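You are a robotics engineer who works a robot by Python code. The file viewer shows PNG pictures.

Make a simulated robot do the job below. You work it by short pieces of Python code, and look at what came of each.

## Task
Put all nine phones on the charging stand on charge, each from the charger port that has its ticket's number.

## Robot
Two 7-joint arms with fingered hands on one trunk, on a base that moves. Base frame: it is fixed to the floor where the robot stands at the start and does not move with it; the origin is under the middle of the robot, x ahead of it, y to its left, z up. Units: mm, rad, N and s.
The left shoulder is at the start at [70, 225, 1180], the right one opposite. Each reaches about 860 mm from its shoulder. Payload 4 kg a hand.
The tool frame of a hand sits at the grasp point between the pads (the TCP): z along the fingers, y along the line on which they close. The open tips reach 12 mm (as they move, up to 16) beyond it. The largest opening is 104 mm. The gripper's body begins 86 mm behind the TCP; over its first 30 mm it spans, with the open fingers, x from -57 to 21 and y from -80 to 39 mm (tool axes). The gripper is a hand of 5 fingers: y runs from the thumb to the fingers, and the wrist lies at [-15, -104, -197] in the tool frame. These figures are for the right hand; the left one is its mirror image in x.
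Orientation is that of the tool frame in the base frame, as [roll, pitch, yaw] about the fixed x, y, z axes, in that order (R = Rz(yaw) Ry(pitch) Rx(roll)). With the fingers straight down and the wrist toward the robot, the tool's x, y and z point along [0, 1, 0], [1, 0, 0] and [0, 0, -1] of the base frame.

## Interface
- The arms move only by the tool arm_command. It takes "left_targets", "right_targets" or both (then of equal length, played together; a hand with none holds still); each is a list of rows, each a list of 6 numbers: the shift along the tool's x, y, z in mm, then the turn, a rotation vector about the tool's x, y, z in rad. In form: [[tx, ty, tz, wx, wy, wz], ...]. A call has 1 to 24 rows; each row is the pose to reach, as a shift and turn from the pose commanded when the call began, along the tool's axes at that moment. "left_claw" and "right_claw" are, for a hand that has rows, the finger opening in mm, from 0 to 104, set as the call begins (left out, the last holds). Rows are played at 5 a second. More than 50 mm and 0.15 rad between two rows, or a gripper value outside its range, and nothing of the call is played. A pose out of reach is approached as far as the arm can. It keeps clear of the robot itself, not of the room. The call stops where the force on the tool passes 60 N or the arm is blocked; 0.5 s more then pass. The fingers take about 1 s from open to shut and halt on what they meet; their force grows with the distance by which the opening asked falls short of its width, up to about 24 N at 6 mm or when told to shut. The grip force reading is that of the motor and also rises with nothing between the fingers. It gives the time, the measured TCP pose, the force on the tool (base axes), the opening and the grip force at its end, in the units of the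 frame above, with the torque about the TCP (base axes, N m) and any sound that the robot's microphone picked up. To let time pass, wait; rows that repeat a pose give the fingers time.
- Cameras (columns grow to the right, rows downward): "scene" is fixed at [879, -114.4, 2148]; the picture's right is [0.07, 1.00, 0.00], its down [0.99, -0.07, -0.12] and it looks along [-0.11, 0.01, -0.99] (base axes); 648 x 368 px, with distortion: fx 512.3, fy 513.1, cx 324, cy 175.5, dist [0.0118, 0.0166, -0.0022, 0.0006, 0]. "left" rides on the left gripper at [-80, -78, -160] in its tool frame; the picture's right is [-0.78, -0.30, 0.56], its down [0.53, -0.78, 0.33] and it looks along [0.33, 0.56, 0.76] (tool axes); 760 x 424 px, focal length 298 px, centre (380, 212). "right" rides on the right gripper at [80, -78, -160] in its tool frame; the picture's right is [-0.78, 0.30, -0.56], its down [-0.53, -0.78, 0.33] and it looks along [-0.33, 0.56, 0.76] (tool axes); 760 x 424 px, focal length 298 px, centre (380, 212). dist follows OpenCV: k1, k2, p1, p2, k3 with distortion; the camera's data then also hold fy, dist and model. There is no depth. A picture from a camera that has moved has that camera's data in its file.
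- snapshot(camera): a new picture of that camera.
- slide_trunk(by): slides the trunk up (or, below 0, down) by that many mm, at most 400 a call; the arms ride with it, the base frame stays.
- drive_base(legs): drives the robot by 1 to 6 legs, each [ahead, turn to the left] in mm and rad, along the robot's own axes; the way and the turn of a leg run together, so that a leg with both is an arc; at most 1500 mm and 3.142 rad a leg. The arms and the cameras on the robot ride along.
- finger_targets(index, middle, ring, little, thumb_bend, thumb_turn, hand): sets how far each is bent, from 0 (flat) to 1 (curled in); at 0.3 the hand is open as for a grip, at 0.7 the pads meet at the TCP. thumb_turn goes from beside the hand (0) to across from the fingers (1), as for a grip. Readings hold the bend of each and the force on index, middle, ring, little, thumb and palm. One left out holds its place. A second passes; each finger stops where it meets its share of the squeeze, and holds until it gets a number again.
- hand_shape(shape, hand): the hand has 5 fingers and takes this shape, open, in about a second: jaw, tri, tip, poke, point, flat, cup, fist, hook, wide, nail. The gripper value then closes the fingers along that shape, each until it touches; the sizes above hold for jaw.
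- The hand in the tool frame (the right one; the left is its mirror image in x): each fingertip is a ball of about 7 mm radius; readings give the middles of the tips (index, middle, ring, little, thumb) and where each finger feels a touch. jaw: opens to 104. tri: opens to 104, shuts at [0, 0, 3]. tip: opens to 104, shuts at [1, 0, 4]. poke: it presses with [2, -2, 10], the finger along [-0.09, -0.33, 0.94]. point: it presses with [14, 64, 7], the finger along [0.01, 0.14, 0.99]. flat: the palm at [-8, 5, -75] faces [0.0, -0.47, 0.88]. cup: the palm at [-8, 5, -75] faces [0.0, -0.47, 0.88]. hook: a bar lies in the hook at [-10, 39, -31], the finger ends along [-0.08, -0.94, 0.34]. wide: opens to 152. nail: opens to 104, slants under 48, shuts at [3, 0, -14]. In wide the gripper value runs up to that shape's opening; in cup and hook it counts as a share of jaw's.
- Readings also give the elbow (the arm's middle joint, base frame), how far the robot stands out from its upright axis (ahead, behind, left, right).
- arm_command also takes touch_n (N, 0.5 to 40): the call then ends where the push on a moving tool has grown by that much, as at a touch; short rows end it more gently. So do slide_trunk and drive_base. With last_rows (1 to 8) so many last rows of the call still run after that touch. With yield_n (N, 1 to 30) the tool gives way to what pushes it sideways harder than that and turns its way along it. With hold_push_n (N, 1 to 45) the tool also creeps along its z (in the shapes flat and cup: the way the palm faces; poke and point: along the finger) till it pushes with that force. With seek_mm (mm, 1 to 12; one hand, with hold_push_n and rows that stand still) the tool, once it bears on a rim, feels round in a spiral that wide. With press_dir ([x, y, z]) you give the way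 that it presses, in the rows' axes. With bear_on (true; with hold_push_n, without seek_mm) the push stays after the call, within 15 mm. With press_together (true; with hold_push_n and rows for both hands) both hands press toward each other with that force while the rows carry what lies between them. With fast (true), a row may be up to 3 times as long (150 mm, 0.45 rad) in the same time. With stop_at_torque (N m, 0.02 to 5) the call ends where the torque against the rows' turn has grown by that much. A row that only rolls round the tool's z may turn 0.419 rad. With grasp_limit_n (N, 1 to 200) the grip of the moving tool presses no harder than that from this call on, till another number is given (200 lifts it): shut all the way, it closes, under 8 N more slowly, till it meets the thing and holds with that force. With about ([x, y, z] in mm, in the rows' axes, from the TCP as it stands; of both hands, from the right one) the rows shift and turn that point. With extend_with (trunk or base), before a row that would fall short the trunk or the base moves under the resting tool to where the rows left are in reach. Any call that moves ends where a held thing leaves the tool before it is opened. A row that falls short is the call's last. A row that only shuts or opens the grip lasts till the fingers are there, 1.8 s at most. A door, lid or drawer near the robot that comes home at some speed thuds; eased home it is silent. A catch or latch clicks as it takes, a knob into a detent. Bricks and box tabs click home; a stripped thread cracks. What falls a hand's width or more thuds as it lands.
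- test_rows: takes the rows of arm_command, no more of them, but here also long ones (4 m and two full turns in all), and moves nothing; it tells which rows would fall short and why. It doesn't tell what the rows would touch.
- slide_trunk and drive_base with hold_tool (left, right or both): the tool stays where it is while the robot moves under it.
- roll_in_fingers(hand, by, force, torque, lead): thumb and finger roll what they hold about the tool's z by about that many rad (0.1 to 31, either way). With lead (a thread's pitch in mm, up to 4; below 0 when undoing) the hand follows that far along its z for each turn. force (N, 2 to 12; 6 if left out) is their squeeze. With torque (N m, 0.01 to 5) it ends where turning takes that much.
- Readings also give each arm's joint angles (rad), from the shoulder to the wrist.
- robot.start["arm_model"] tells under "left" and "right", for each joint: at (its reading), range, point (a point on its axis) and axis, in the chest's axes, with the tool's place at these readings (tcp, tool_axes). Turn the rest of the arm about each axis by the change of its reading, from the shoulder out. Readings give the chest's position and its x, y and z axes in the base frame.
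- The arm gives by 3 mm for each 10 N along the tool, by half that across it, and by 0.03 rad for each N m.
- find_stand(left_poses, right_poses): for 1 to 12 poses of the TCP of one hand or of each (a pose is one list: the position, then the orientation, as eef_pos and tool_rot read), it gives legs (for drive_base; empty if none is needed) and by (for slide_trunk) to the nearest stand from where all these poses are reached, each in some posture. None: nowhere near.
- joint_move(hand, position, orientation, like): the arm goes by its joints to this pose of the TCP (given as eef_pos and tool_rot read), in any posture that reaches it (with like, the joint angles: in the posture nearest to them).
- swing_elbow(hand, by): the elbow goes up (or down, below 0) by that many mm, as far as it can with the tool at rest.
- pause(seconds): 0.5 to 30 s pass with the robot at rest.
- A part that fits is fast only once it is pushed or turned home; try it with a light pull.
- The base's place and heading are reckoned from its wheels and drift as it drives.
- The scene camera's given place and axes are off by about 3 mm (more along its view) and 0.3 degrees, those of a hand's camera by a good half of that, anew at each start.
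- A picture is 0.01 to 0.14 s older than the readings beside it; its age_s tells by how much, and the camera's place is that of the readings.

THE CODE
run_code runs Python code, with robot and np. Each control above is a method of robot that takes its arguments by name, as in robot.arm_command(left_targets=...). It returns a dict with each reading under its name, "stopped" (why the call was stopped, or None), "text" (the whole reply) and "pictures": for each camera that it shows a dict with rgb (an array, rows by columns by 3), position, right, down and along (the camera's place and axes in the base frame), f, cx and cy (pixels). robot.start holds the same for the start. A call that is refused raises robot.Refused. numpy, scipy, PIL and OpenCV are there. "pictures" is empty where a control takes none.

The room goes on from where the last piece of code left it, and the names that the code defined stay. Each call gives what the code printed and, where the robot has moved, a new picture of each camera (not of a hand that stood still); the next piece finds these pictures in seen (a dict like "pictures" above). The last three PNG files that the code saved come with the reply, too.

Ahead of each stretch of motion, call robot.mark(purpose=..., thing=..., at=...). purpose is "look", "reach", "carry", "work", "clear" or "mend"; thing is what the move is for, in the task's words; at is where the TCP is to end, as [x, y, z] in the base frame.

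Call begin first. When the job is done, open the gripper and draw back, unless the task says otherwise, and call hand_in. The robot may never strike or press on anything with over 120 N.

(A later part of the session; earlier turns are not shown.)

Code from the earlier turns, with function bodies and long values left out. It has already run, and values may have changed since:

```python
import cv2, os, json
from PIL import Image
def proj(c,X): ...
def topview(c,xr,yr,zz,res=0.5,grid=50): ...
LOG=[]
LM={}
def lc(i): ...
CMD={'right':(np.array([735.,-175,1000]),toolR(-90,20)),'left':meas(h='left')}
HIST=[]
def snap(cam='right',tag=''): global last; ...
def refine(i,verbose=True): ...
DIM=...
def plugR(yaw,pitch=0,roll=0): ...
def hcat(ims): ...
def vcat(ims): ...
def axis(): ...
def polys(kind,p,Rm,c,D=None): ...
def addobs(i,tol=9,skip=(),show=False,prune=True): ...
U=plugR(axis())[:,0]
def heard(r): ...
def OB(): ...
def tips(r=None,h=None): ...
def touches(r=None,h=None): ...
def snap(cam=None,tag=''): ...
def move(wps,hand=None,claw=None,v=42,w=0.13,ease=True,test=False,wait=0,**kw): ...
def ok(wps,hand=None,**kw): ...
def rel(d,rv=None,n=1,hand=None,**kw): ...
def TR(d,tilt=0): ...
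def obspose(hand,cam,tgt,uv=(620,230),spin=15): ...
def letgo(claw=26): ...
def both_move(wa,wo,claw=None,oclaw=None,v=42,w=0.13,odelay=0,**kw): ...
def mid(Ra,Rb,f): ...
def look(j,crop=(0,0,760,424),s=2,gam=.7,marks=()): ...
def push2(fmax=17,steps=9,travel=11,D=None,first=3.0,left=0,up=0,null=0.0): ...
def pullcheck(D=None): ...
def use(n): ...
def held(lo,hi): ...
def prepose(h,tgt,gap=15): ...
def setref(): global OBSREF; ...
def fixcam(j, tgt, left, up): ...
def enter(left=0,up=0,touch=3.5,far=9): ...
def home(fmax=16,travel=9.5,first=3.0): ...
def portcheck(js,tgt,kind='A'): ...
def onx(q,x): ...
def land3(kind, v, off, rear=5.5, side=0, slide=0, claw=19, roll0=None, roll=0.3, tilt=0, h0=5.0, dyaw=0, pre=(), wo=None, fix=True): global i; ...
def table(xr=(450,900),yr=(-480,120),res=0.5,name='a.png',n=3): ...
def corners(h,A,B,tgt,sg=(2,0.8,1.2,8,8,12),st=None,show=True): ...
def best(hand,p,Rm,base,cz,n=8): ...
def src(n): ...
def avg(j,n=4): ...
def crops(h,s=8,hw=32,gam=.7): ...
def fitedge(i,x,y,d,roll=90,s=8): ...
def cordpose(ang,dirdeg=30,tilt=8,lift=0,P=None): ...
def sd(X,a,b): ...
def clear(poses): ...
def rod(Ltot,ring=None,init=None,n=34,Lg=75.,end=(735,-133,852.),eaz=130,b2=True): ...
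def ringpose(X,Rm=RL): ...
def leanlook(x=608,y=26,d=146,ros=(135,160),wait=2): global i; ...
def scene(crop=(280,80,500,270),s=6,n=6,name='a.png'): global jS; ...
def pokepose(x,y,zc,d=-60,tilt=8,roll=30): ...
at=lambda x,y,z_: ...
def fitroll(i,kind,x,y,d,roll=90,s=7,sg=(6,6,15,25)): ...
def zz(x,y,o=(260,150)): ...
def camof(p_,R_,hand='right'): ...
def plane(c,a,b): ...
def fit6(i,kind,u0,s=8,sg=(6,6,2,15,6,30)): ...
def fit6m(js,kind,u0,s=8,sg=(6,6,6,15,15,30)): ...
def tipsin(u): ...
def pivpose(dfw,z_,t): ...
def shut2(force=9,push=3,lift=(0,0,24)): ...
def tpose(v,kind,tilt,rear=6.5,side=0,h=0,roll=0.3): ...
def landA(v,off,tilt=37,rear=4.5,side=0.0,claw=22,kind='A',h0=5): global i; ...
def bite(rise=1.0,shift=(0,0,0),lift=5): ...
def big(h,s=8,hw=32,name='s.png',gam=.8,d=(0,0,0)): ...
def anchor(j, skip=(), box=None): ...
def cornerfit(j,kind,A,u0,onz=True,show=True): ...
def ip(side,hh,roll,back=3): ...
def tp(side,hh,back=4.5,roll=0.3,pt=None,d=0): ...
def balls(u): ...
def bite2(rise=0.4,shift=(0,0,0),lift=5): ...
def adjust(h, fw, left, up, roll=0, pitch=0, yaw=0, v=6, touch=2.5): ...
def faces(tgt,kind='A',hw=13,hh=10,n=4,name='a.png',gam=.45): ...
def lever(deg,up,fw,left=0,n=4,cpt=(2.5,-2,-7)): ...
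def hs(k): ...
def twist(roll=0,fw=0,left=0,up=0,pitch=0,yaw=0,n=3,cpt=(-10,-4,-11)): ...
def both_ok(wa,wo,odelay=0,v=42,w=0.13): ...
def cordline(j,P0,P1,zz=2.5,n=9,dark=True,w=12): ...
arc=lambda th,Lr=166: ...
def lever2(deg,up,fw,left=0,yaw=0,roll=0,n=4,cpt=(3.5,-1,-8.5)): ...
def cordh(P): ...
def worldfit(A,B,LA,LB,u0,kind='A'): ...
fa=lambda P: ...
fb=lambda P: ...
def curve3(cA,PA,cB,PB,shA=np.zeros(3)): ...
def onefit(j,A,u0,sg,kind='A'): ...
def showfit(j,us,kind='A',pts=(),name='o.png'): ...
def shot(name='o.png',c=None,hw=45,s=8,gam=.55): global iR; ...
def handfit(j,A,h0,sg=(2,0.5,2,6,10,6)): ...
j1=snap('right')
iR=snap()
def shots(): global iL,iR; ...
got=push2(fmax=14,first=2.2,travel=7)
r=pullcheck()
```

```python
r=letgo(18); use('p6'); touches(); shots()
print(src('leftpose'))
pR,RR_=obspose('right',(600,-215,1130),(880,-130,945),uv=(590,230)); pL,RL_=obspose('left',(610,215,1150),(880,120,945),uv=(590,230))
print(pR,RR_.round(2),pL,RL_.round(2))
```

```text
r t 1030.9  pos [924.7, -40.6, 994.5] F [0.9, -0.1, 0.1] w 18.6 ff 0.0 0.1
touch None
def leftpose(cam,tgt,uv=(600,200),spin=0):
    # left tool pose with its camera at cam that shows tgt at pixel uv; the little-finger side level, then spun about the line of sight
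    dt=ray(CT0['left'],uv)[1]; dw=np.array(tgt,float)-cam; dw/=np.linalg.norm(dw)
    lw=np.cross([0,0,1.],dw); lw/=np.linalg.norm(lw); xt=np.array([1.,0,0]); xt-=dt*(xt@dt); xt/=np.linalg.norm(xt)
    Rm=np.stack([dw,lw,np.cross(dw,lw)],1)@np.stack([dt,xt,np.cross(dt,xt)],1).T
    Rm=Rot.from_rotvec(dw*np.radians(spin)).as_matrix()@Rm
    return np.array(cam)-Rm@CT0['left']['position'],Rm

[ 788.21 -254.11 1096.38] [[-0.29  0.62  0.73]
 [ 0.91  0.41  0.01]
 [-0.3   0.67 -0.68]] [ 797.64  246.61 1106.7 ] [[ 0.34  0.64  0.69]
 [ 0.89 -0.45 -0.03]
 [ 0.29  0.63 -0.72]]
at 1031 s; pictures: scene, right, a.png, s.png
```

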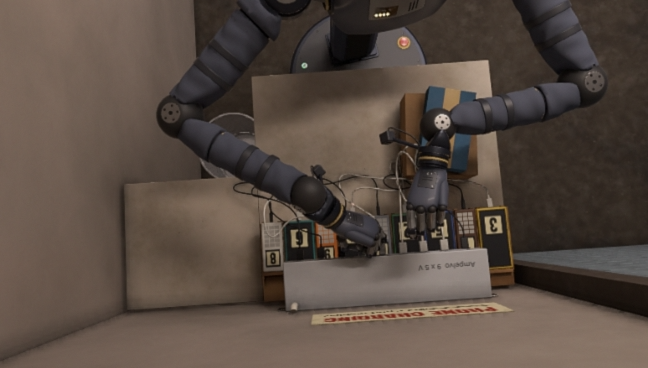

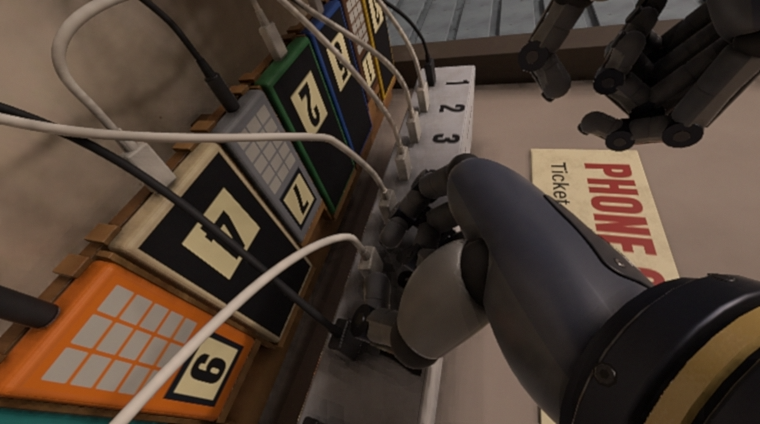

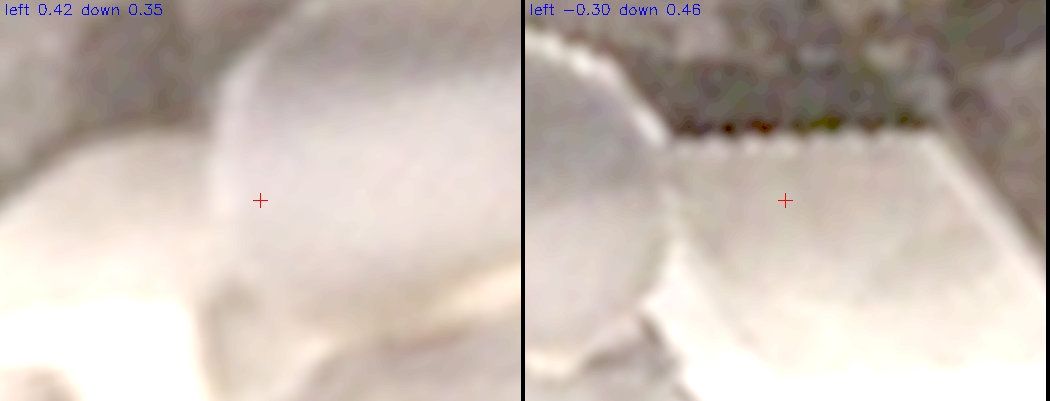

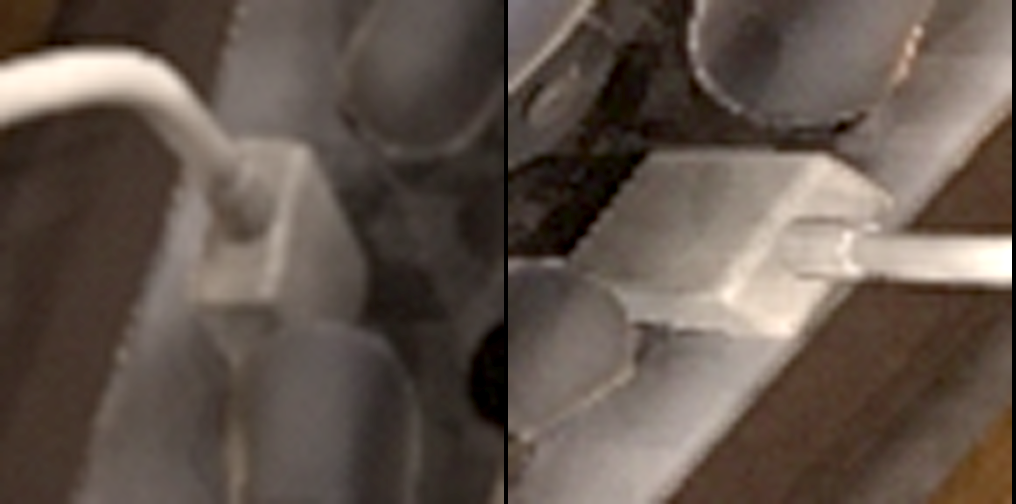

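```python
print('max left elbow y',max(r_['left_elbow'][1] for r_ in HIST))
pR,RR_=obspose('right',(585,-190,1135),(880,-110,945),uv=(590,230),spin=15); pL,RL_=obspose('left',(595,175,1150),(880,110,945),uv=(590,230),spin=15)
p0,R0=CMD['right']; up1=(p0+[-8,0,30],R0); print(pR,pL)
if ok([up1,(p0+[-45,-25,85],mid(R0,RR_,.3)),(pR,RR_)]) and ok([(pL,RL_)],hand='left'):
    robot.mark(purpose='clear',thing="phone 6's USB-A plug",at=pR.round(0).tolist())
    r=move([up1],v=14,ease=False,touch_n=3)
    if not r['stopped']:
        wa=[(p0+[-45,-25,85],mid(R0,RR_,.3)),(pR,RR_)]; wo=[(pL,RL_)]
        if both_ok(wa,wo): r=both_move(wa,wo,claw=70,oclaw=70,v=34,w=0.11)
    print(last['left_elbow'],last['right_elbow'])
```

```text
max left elbow y 597.2
[ 772.2  -234.65 1102.67] [ 778.24  227.67 1108.35]
right hand would fall short: row 9, 10, 11 (row 9: joint 4 at its end (1 is at the shoulder); short by 12.0 mm and 0.035 rad; the last pose is in reach with the trunk moved by -100.0 mm; with extend_with the robot looks for a place from which the rows are in reach)
at 1031 s; pictures: scene
```

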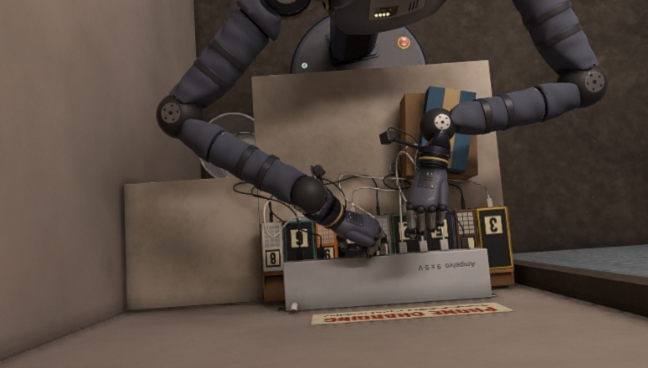

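```python
pR,RR_=np.array([790,-150,1115.]),TR(0,38)
p0,R0=CMD['right']; up1=(p0+[-8,0,30],R0); wa=[(p0+[-45,-20,80],mid(R0,RR_,.4)),(pR,RR_)]; wo=[(pL,RL_)]
if ok([up1]+wa) and ok(wo,hand='left'):
    robot.mark(purpose='clear',thing="phone 6's USB-A plug",at=pR.round(0).tolist())
    r=move([up1],v=14,ease=False,touch_n=3)
    if not r['stopped'] and both_ok(wa,wo): r=both_move(wa,wo,claw=70,oclaw=70,v=34,w=0.11)
    print(last['left_elbow'],last['right_elbow'])
```

```text
r t 1032.5  pos [915.3, -40.9, 1023.4] F [0.5, 0.1, 0.8] w 18.3 ff 0.0 0.0
every row is in reach min tcp gap 147
r t 1034.5  pos [793.6, -149.0, 1117.3] F [0.9, 0.8, -0.1] w 70.8 ff 0.0 0.0
l t 1034.5  pos [778.5, 227.8, 1107.2] F [0.1, 0.9, 0.9] w 70.3 ff 0.0 0.0
[487.0, 567.9, 1161.2] [491.9, -477.8, 1176.5]
at 1035 s; pictures: scene, right, left
```

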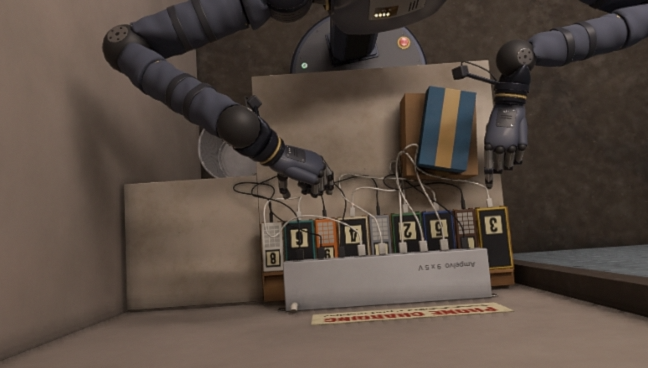

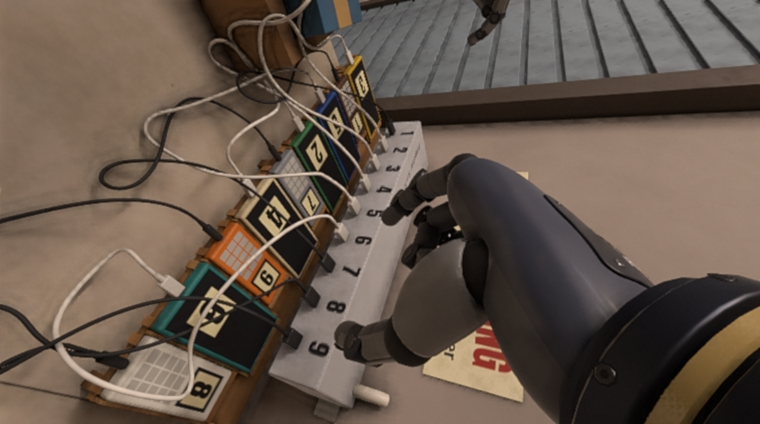

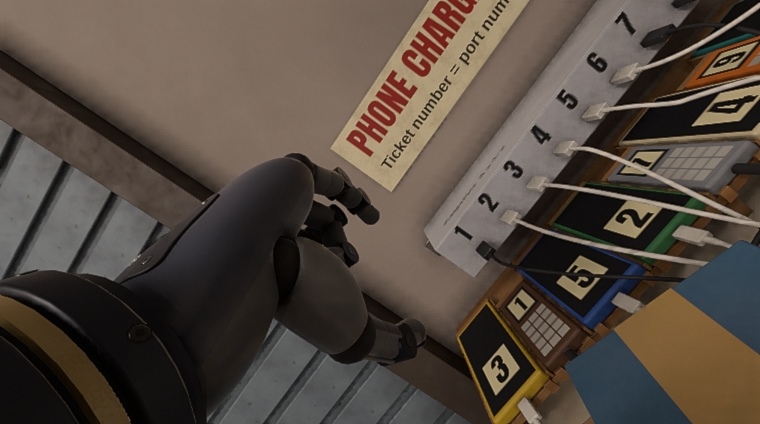

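```python
jr=snap('right'); avg(jr,8); addobs(jr); refine(jr); jl=snap('left'); avg(jl,8); addobs(jl); refine(jl)
def pc(j,t,n,hw=20,s=7):
    c=lc(j); u_=proj(c,t-12*U).round().astype(int); u_=np.clip(u_,hw,[760-hw,424-hw]); crop=(u_[0]-hw,u_[1]-hw,u_[0]+hw,u_[1]+hw); im=look(j,crop,s,gam=.55)
    for nn,q in polys('A',t-U*(DIM['A']['L']/2+0.3),plugR(axis()),c):
        if nn in('bs','b'): cv2.polylines(im,[((q-crop[:2]+.5)*s).round().astype(np.int32)],True,(0,255,0),1)
    cv2.putText(im,n,(4,20),0,.7,(255,0,0),2); return im
Image.fromarray(vcat([hcat([pc(jl,LM['p%d'%k],'L%d'%k) for k in(1,2,3,4,5)]),hcat([pc(jl,LM['p6'],'L6'),pc(jr,LM['p6'],'R6')]+[pc(jr,LM['p%d'%k],'R%d'%k) for k in(7,8,9)])])).save('a.png')
Image.fromarray(look(jr,(0,0,450,424),3,gam=.6)).save('b.png')
Image.fromarray(look(jl,(420,0,760,424),3,gam=.6)).save('s.png')
```

```text
diff 8.03
pic 1500 ['t9', 't3'] shift [0.4 1.5 1.2] rot [ 0.8  0.7 -0.9] rms 0.21
diff 9.17
pic 1508 ['t1', 't3'] shift [ 2.5  2.3 -0.3] rot [-0.4 -0.  -0.2] rms 0.12
at 1035 s; pictures: a.png, b.png, s.png
```

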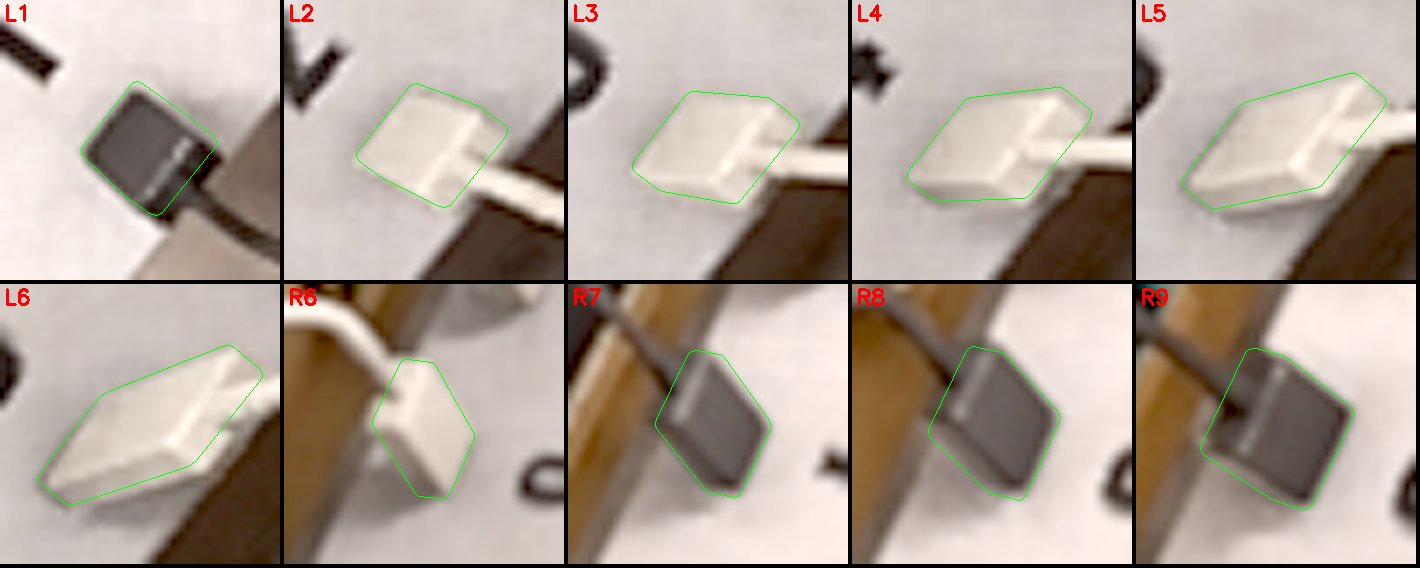

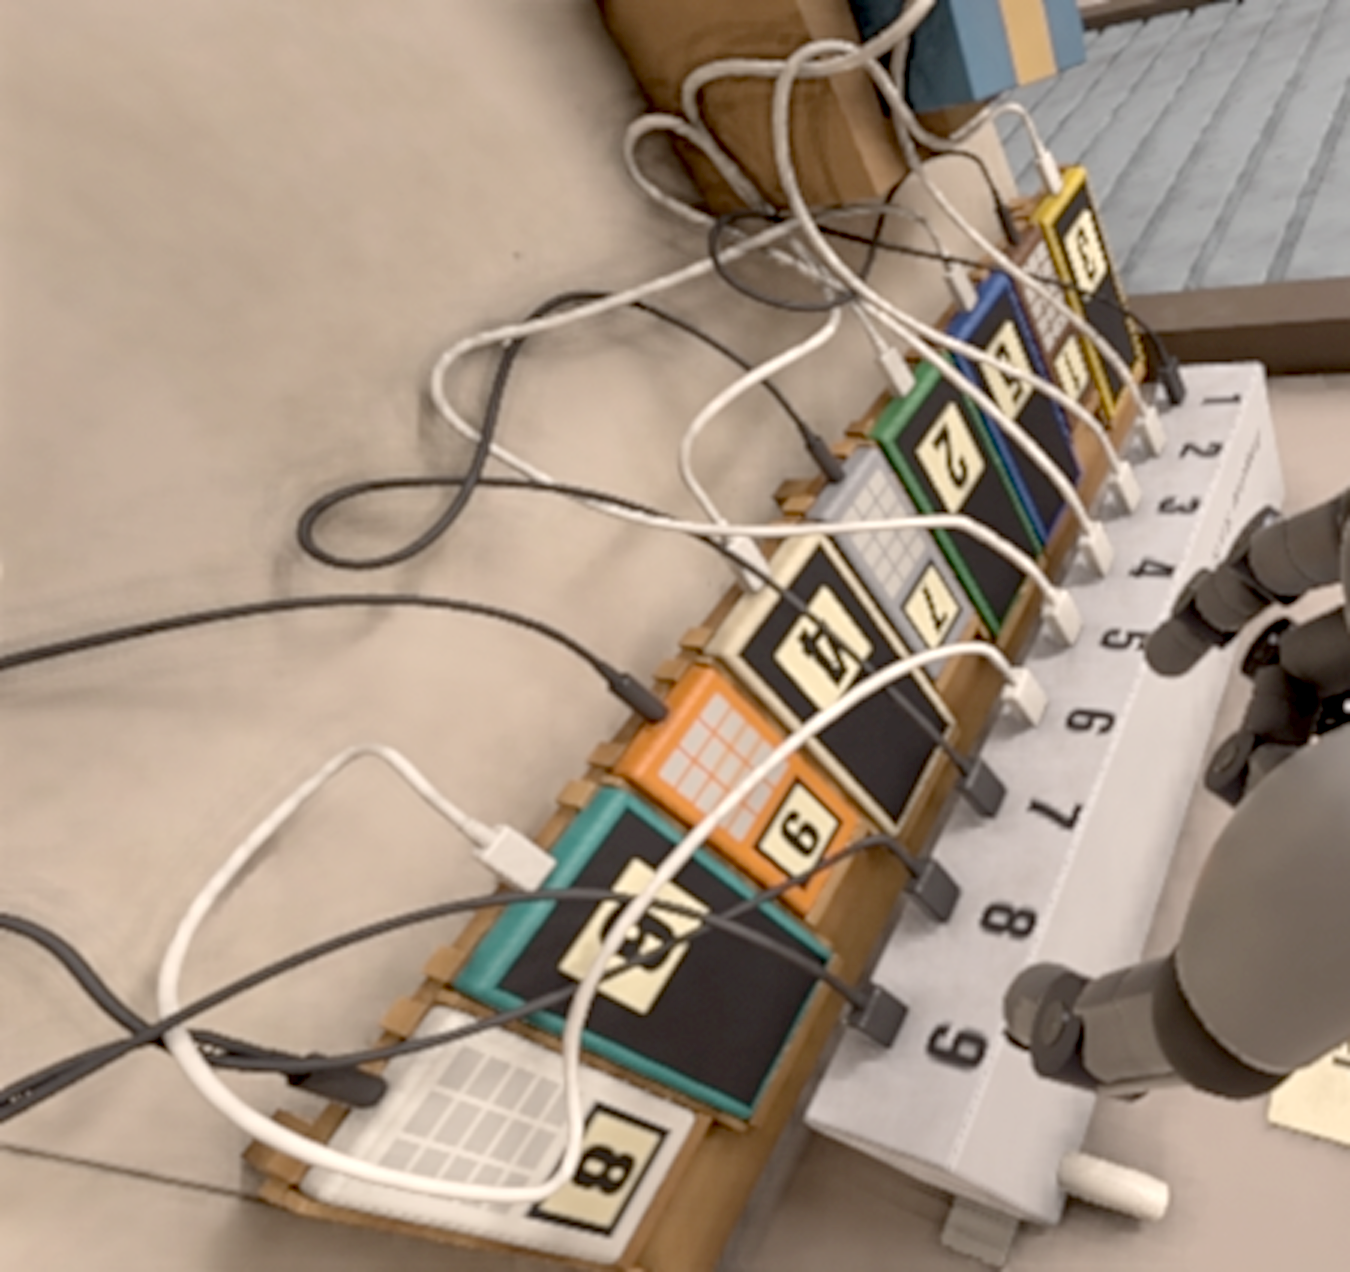

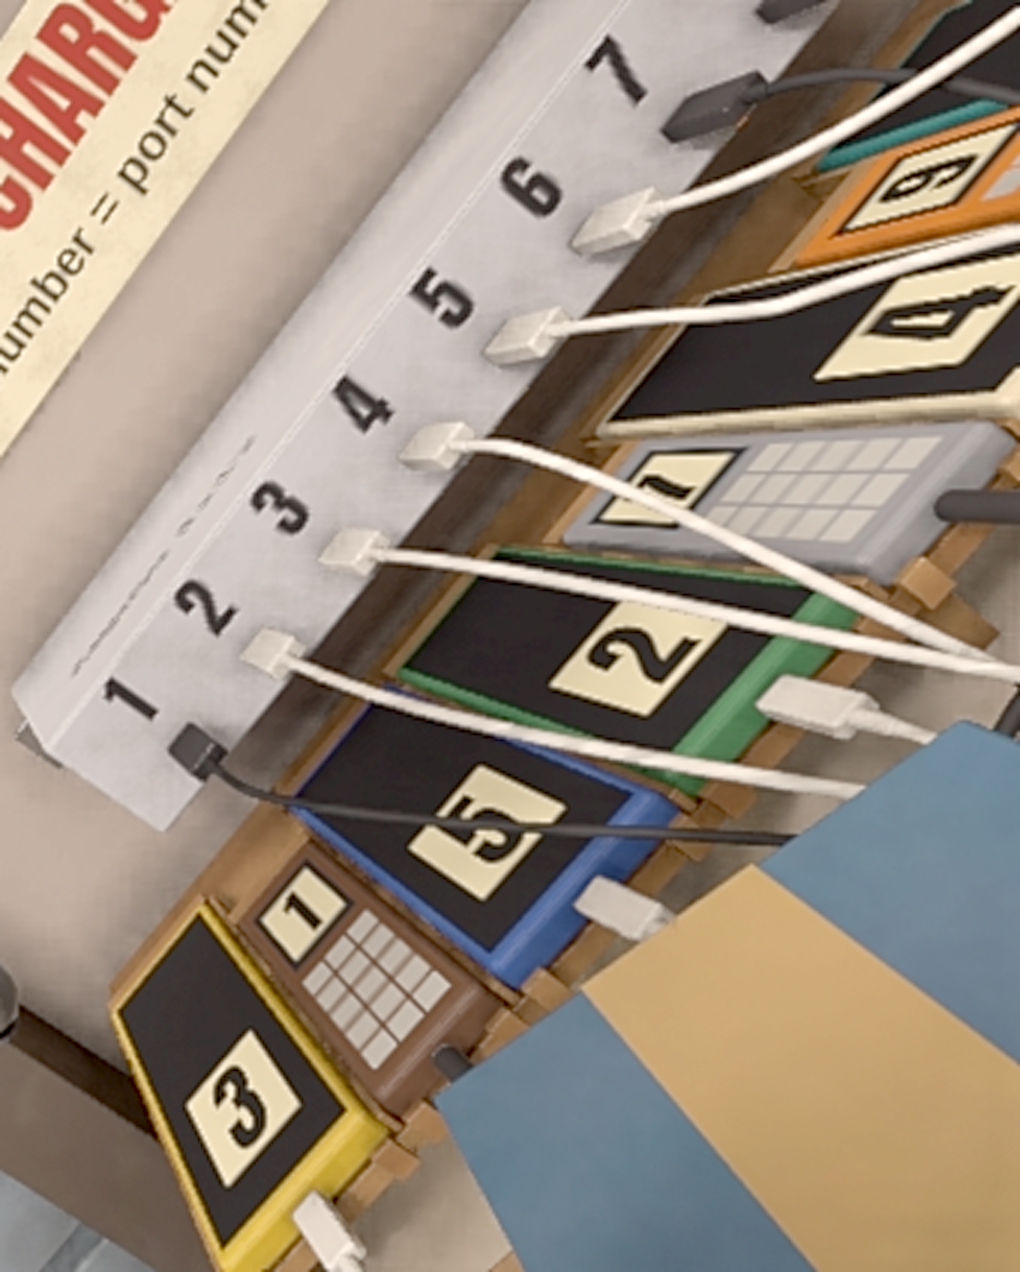

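```python
def pc2(j,t,n,hw=14,s=10):
    c=lc(j); u_=proj(c,t-12*U).round().astype(int); crop=(u_[0]-hw,u_[1]-hw,u_[0]+hw,u_[1]+hw); im=look(j,crop,s,gam=.55)
    for nn,q in polys('A',t-U*(DIM['A']['L']/2+0.3),plugR(axis()),c):
        if nn in('bs',): cv2.polylines(im,[((q-crop[:2]+.5)*s).round().astype(np.int32)],True,(0,255,0),1)
    cv2.putText(im,n,(4,20),0,.7,(255,0,0),2); return im
Image.fromarray(vcat([hcat([pc2(jr,LM['p%d'%k],'R%d'%k) for k in(1,2,3,4,5)]),hcat([pc2(iR,LM['p%d'%k],'near%d'%k) for k in(1,2,3,4,5)])])).save('a.png')
print([k for k in LM])
js=[snap('scene') for _ in range(16)]; c=dict(lc(js[-1])); c['rgb']=np.mean([LOG[j]['c']['rgb'] for j in js],0).astype(np.uint8)
im=topview(c,(700,970),(-360,350),950,res=0.45,grid=0); Image.fromarray((255*(im/255.)**.65).astype(np.uint8)).save('b.png')
```

```text
['p1', 'p2', 'p3', 'p4', 'p5', 'p6', 'p7', 'p8', 'p9', 's8', 't8', 's6', 't6', 's9', 't9', 's4', 't4', 's7', 't7', 's2', 't2', 's5', 't5', 's1', 't1', 's3', 't3', 'qB', 'qA']
at 1035 s; pictures: a.png, b.png
```

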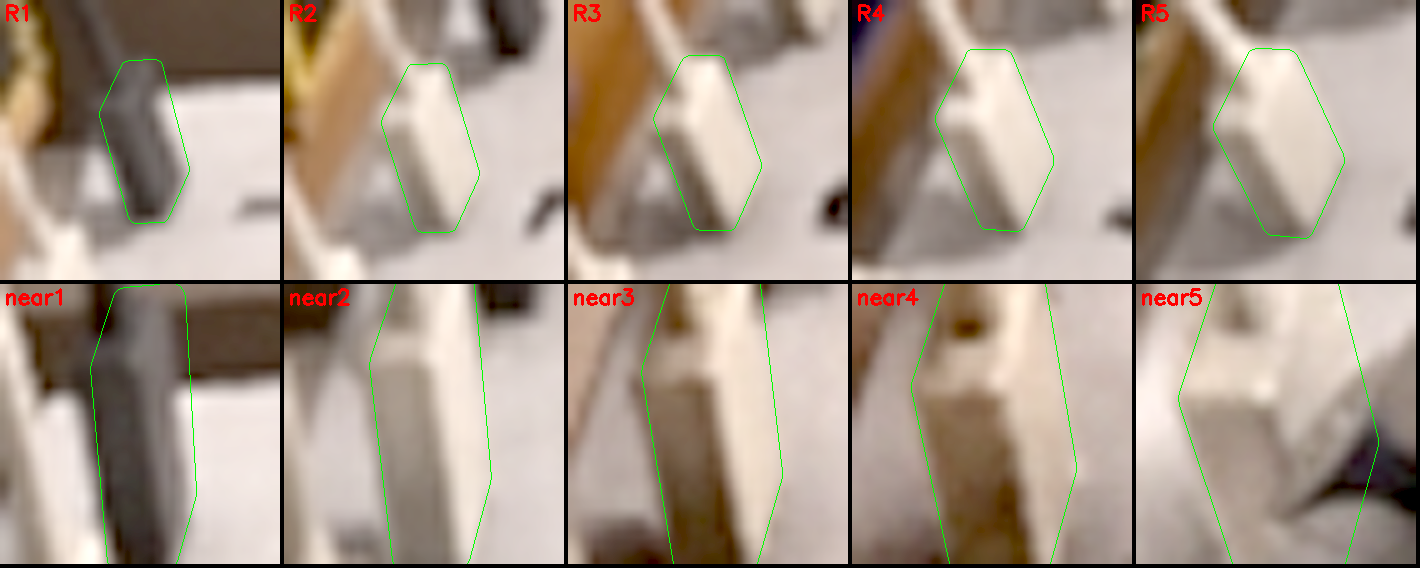

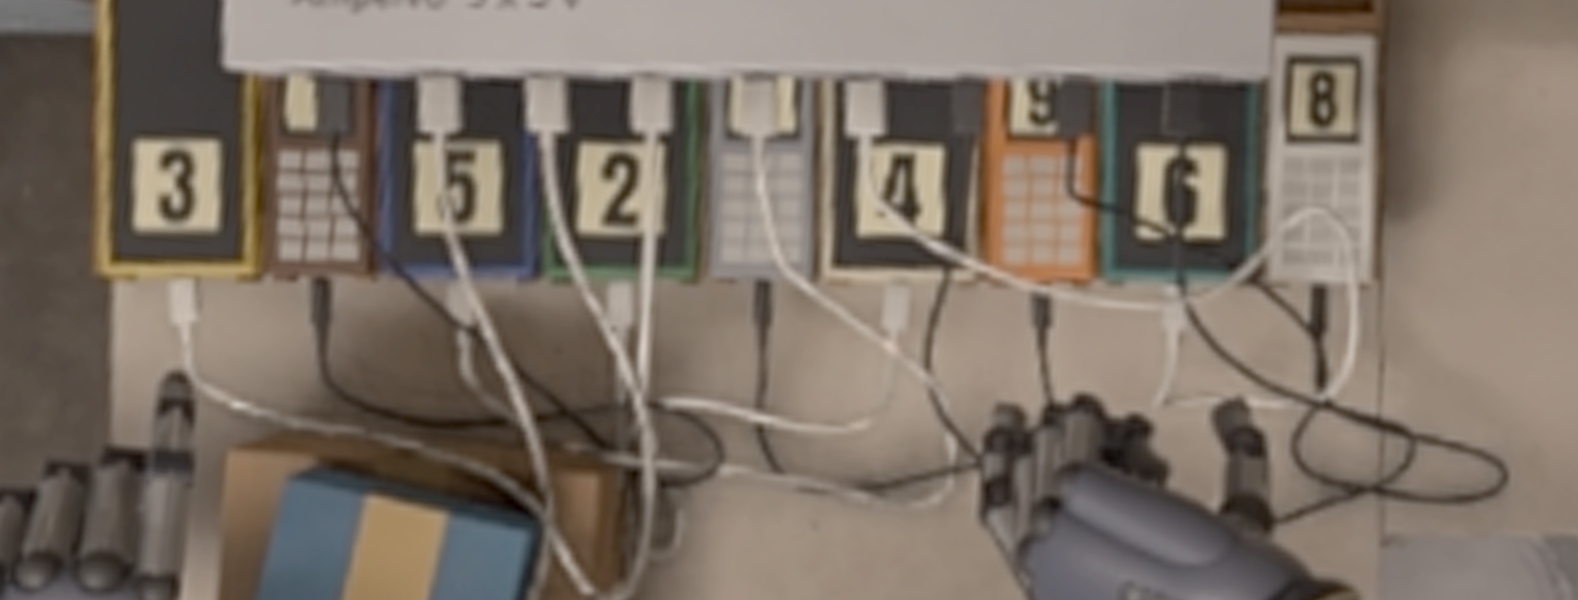

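```python
ja=[k for k,e in enumerate(LOG) if e['cam']=='right' and abs(e['r']['time']-1000.3)<0.3]; print(ja)
jb=[k for k,e in enumerate(LOG) if e['cam']=='scene' and abs(e['r']['time']-1000.3)<0.3]; print(jb)
Image.fromarray(look(ja[0],(0,0,300,150),5,gam=.6)).save('a.png')
Image.fromarray(look(jb[-1],(220,160,340,250),12,gam=.7)).save('b.png')
Image.fromarray(look(j1,(0,150,380,320),4,gam=.6)).save('s.png')
```

```text
[1451, 1452, 1453, 1454]
[1455, 1456, 1457, 1458, 1459, 1460]
at 1035 s; pictures: a.png, b.png, s.png
```

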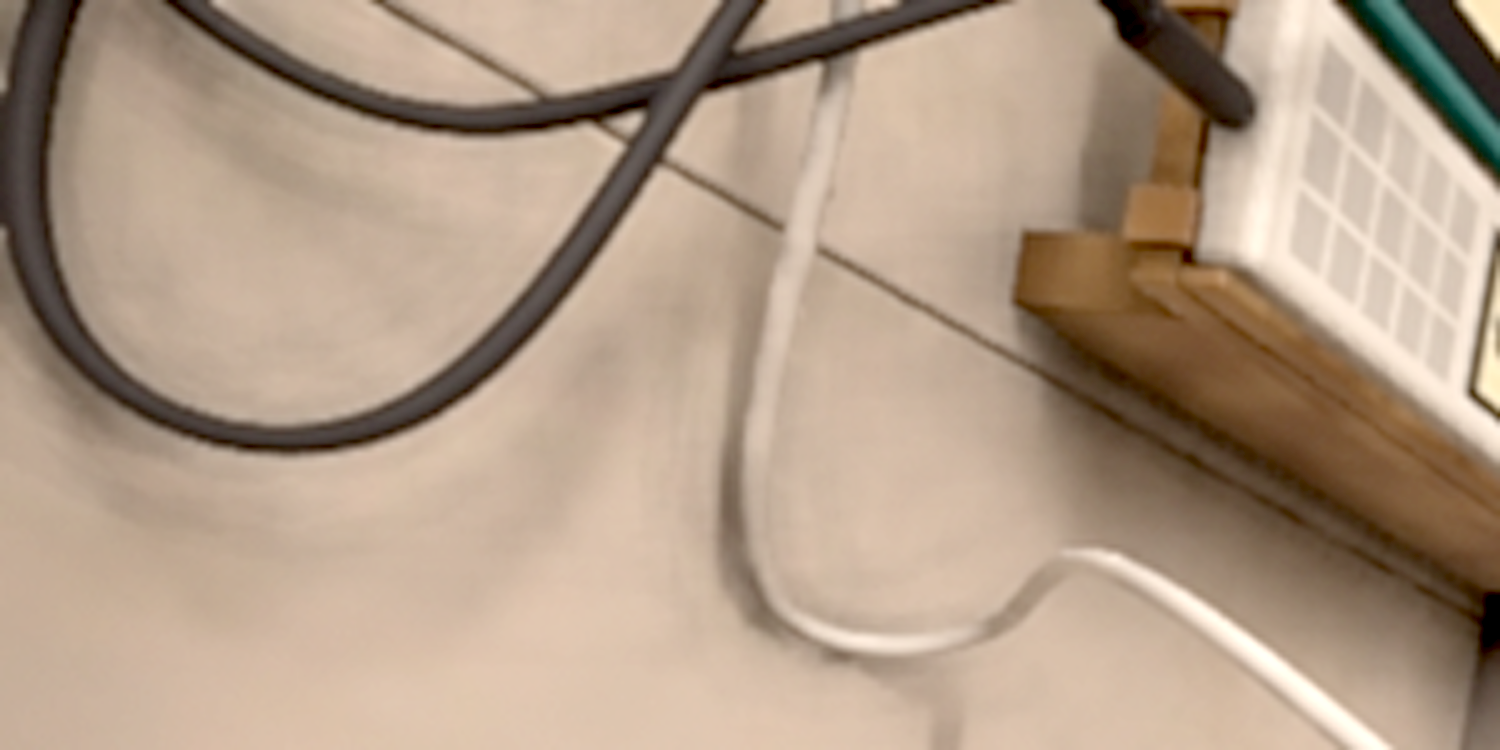

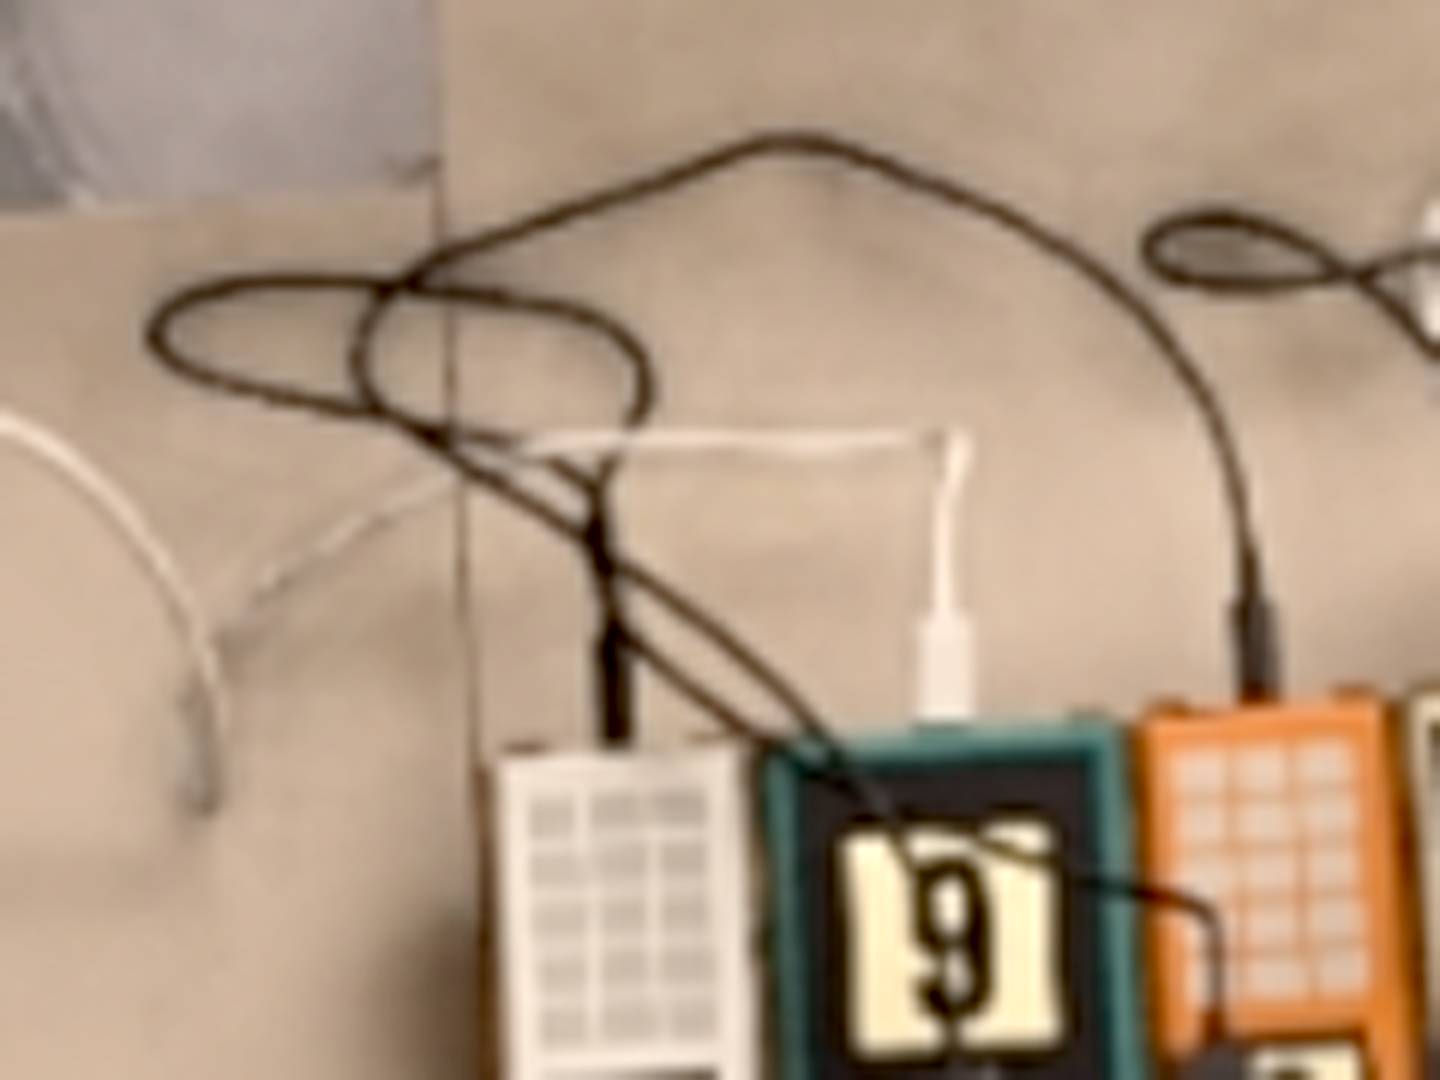

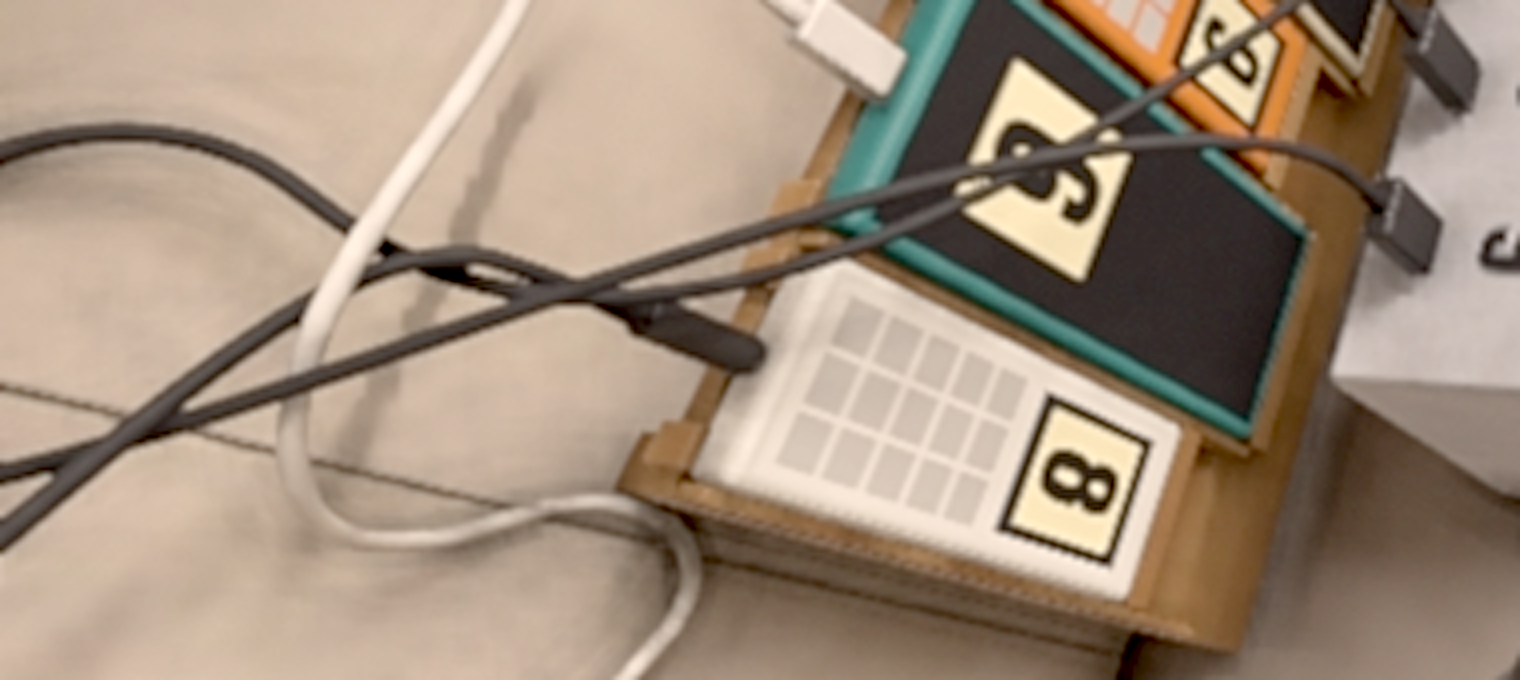

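Request:
hand_in()

```text
Handed in.
```

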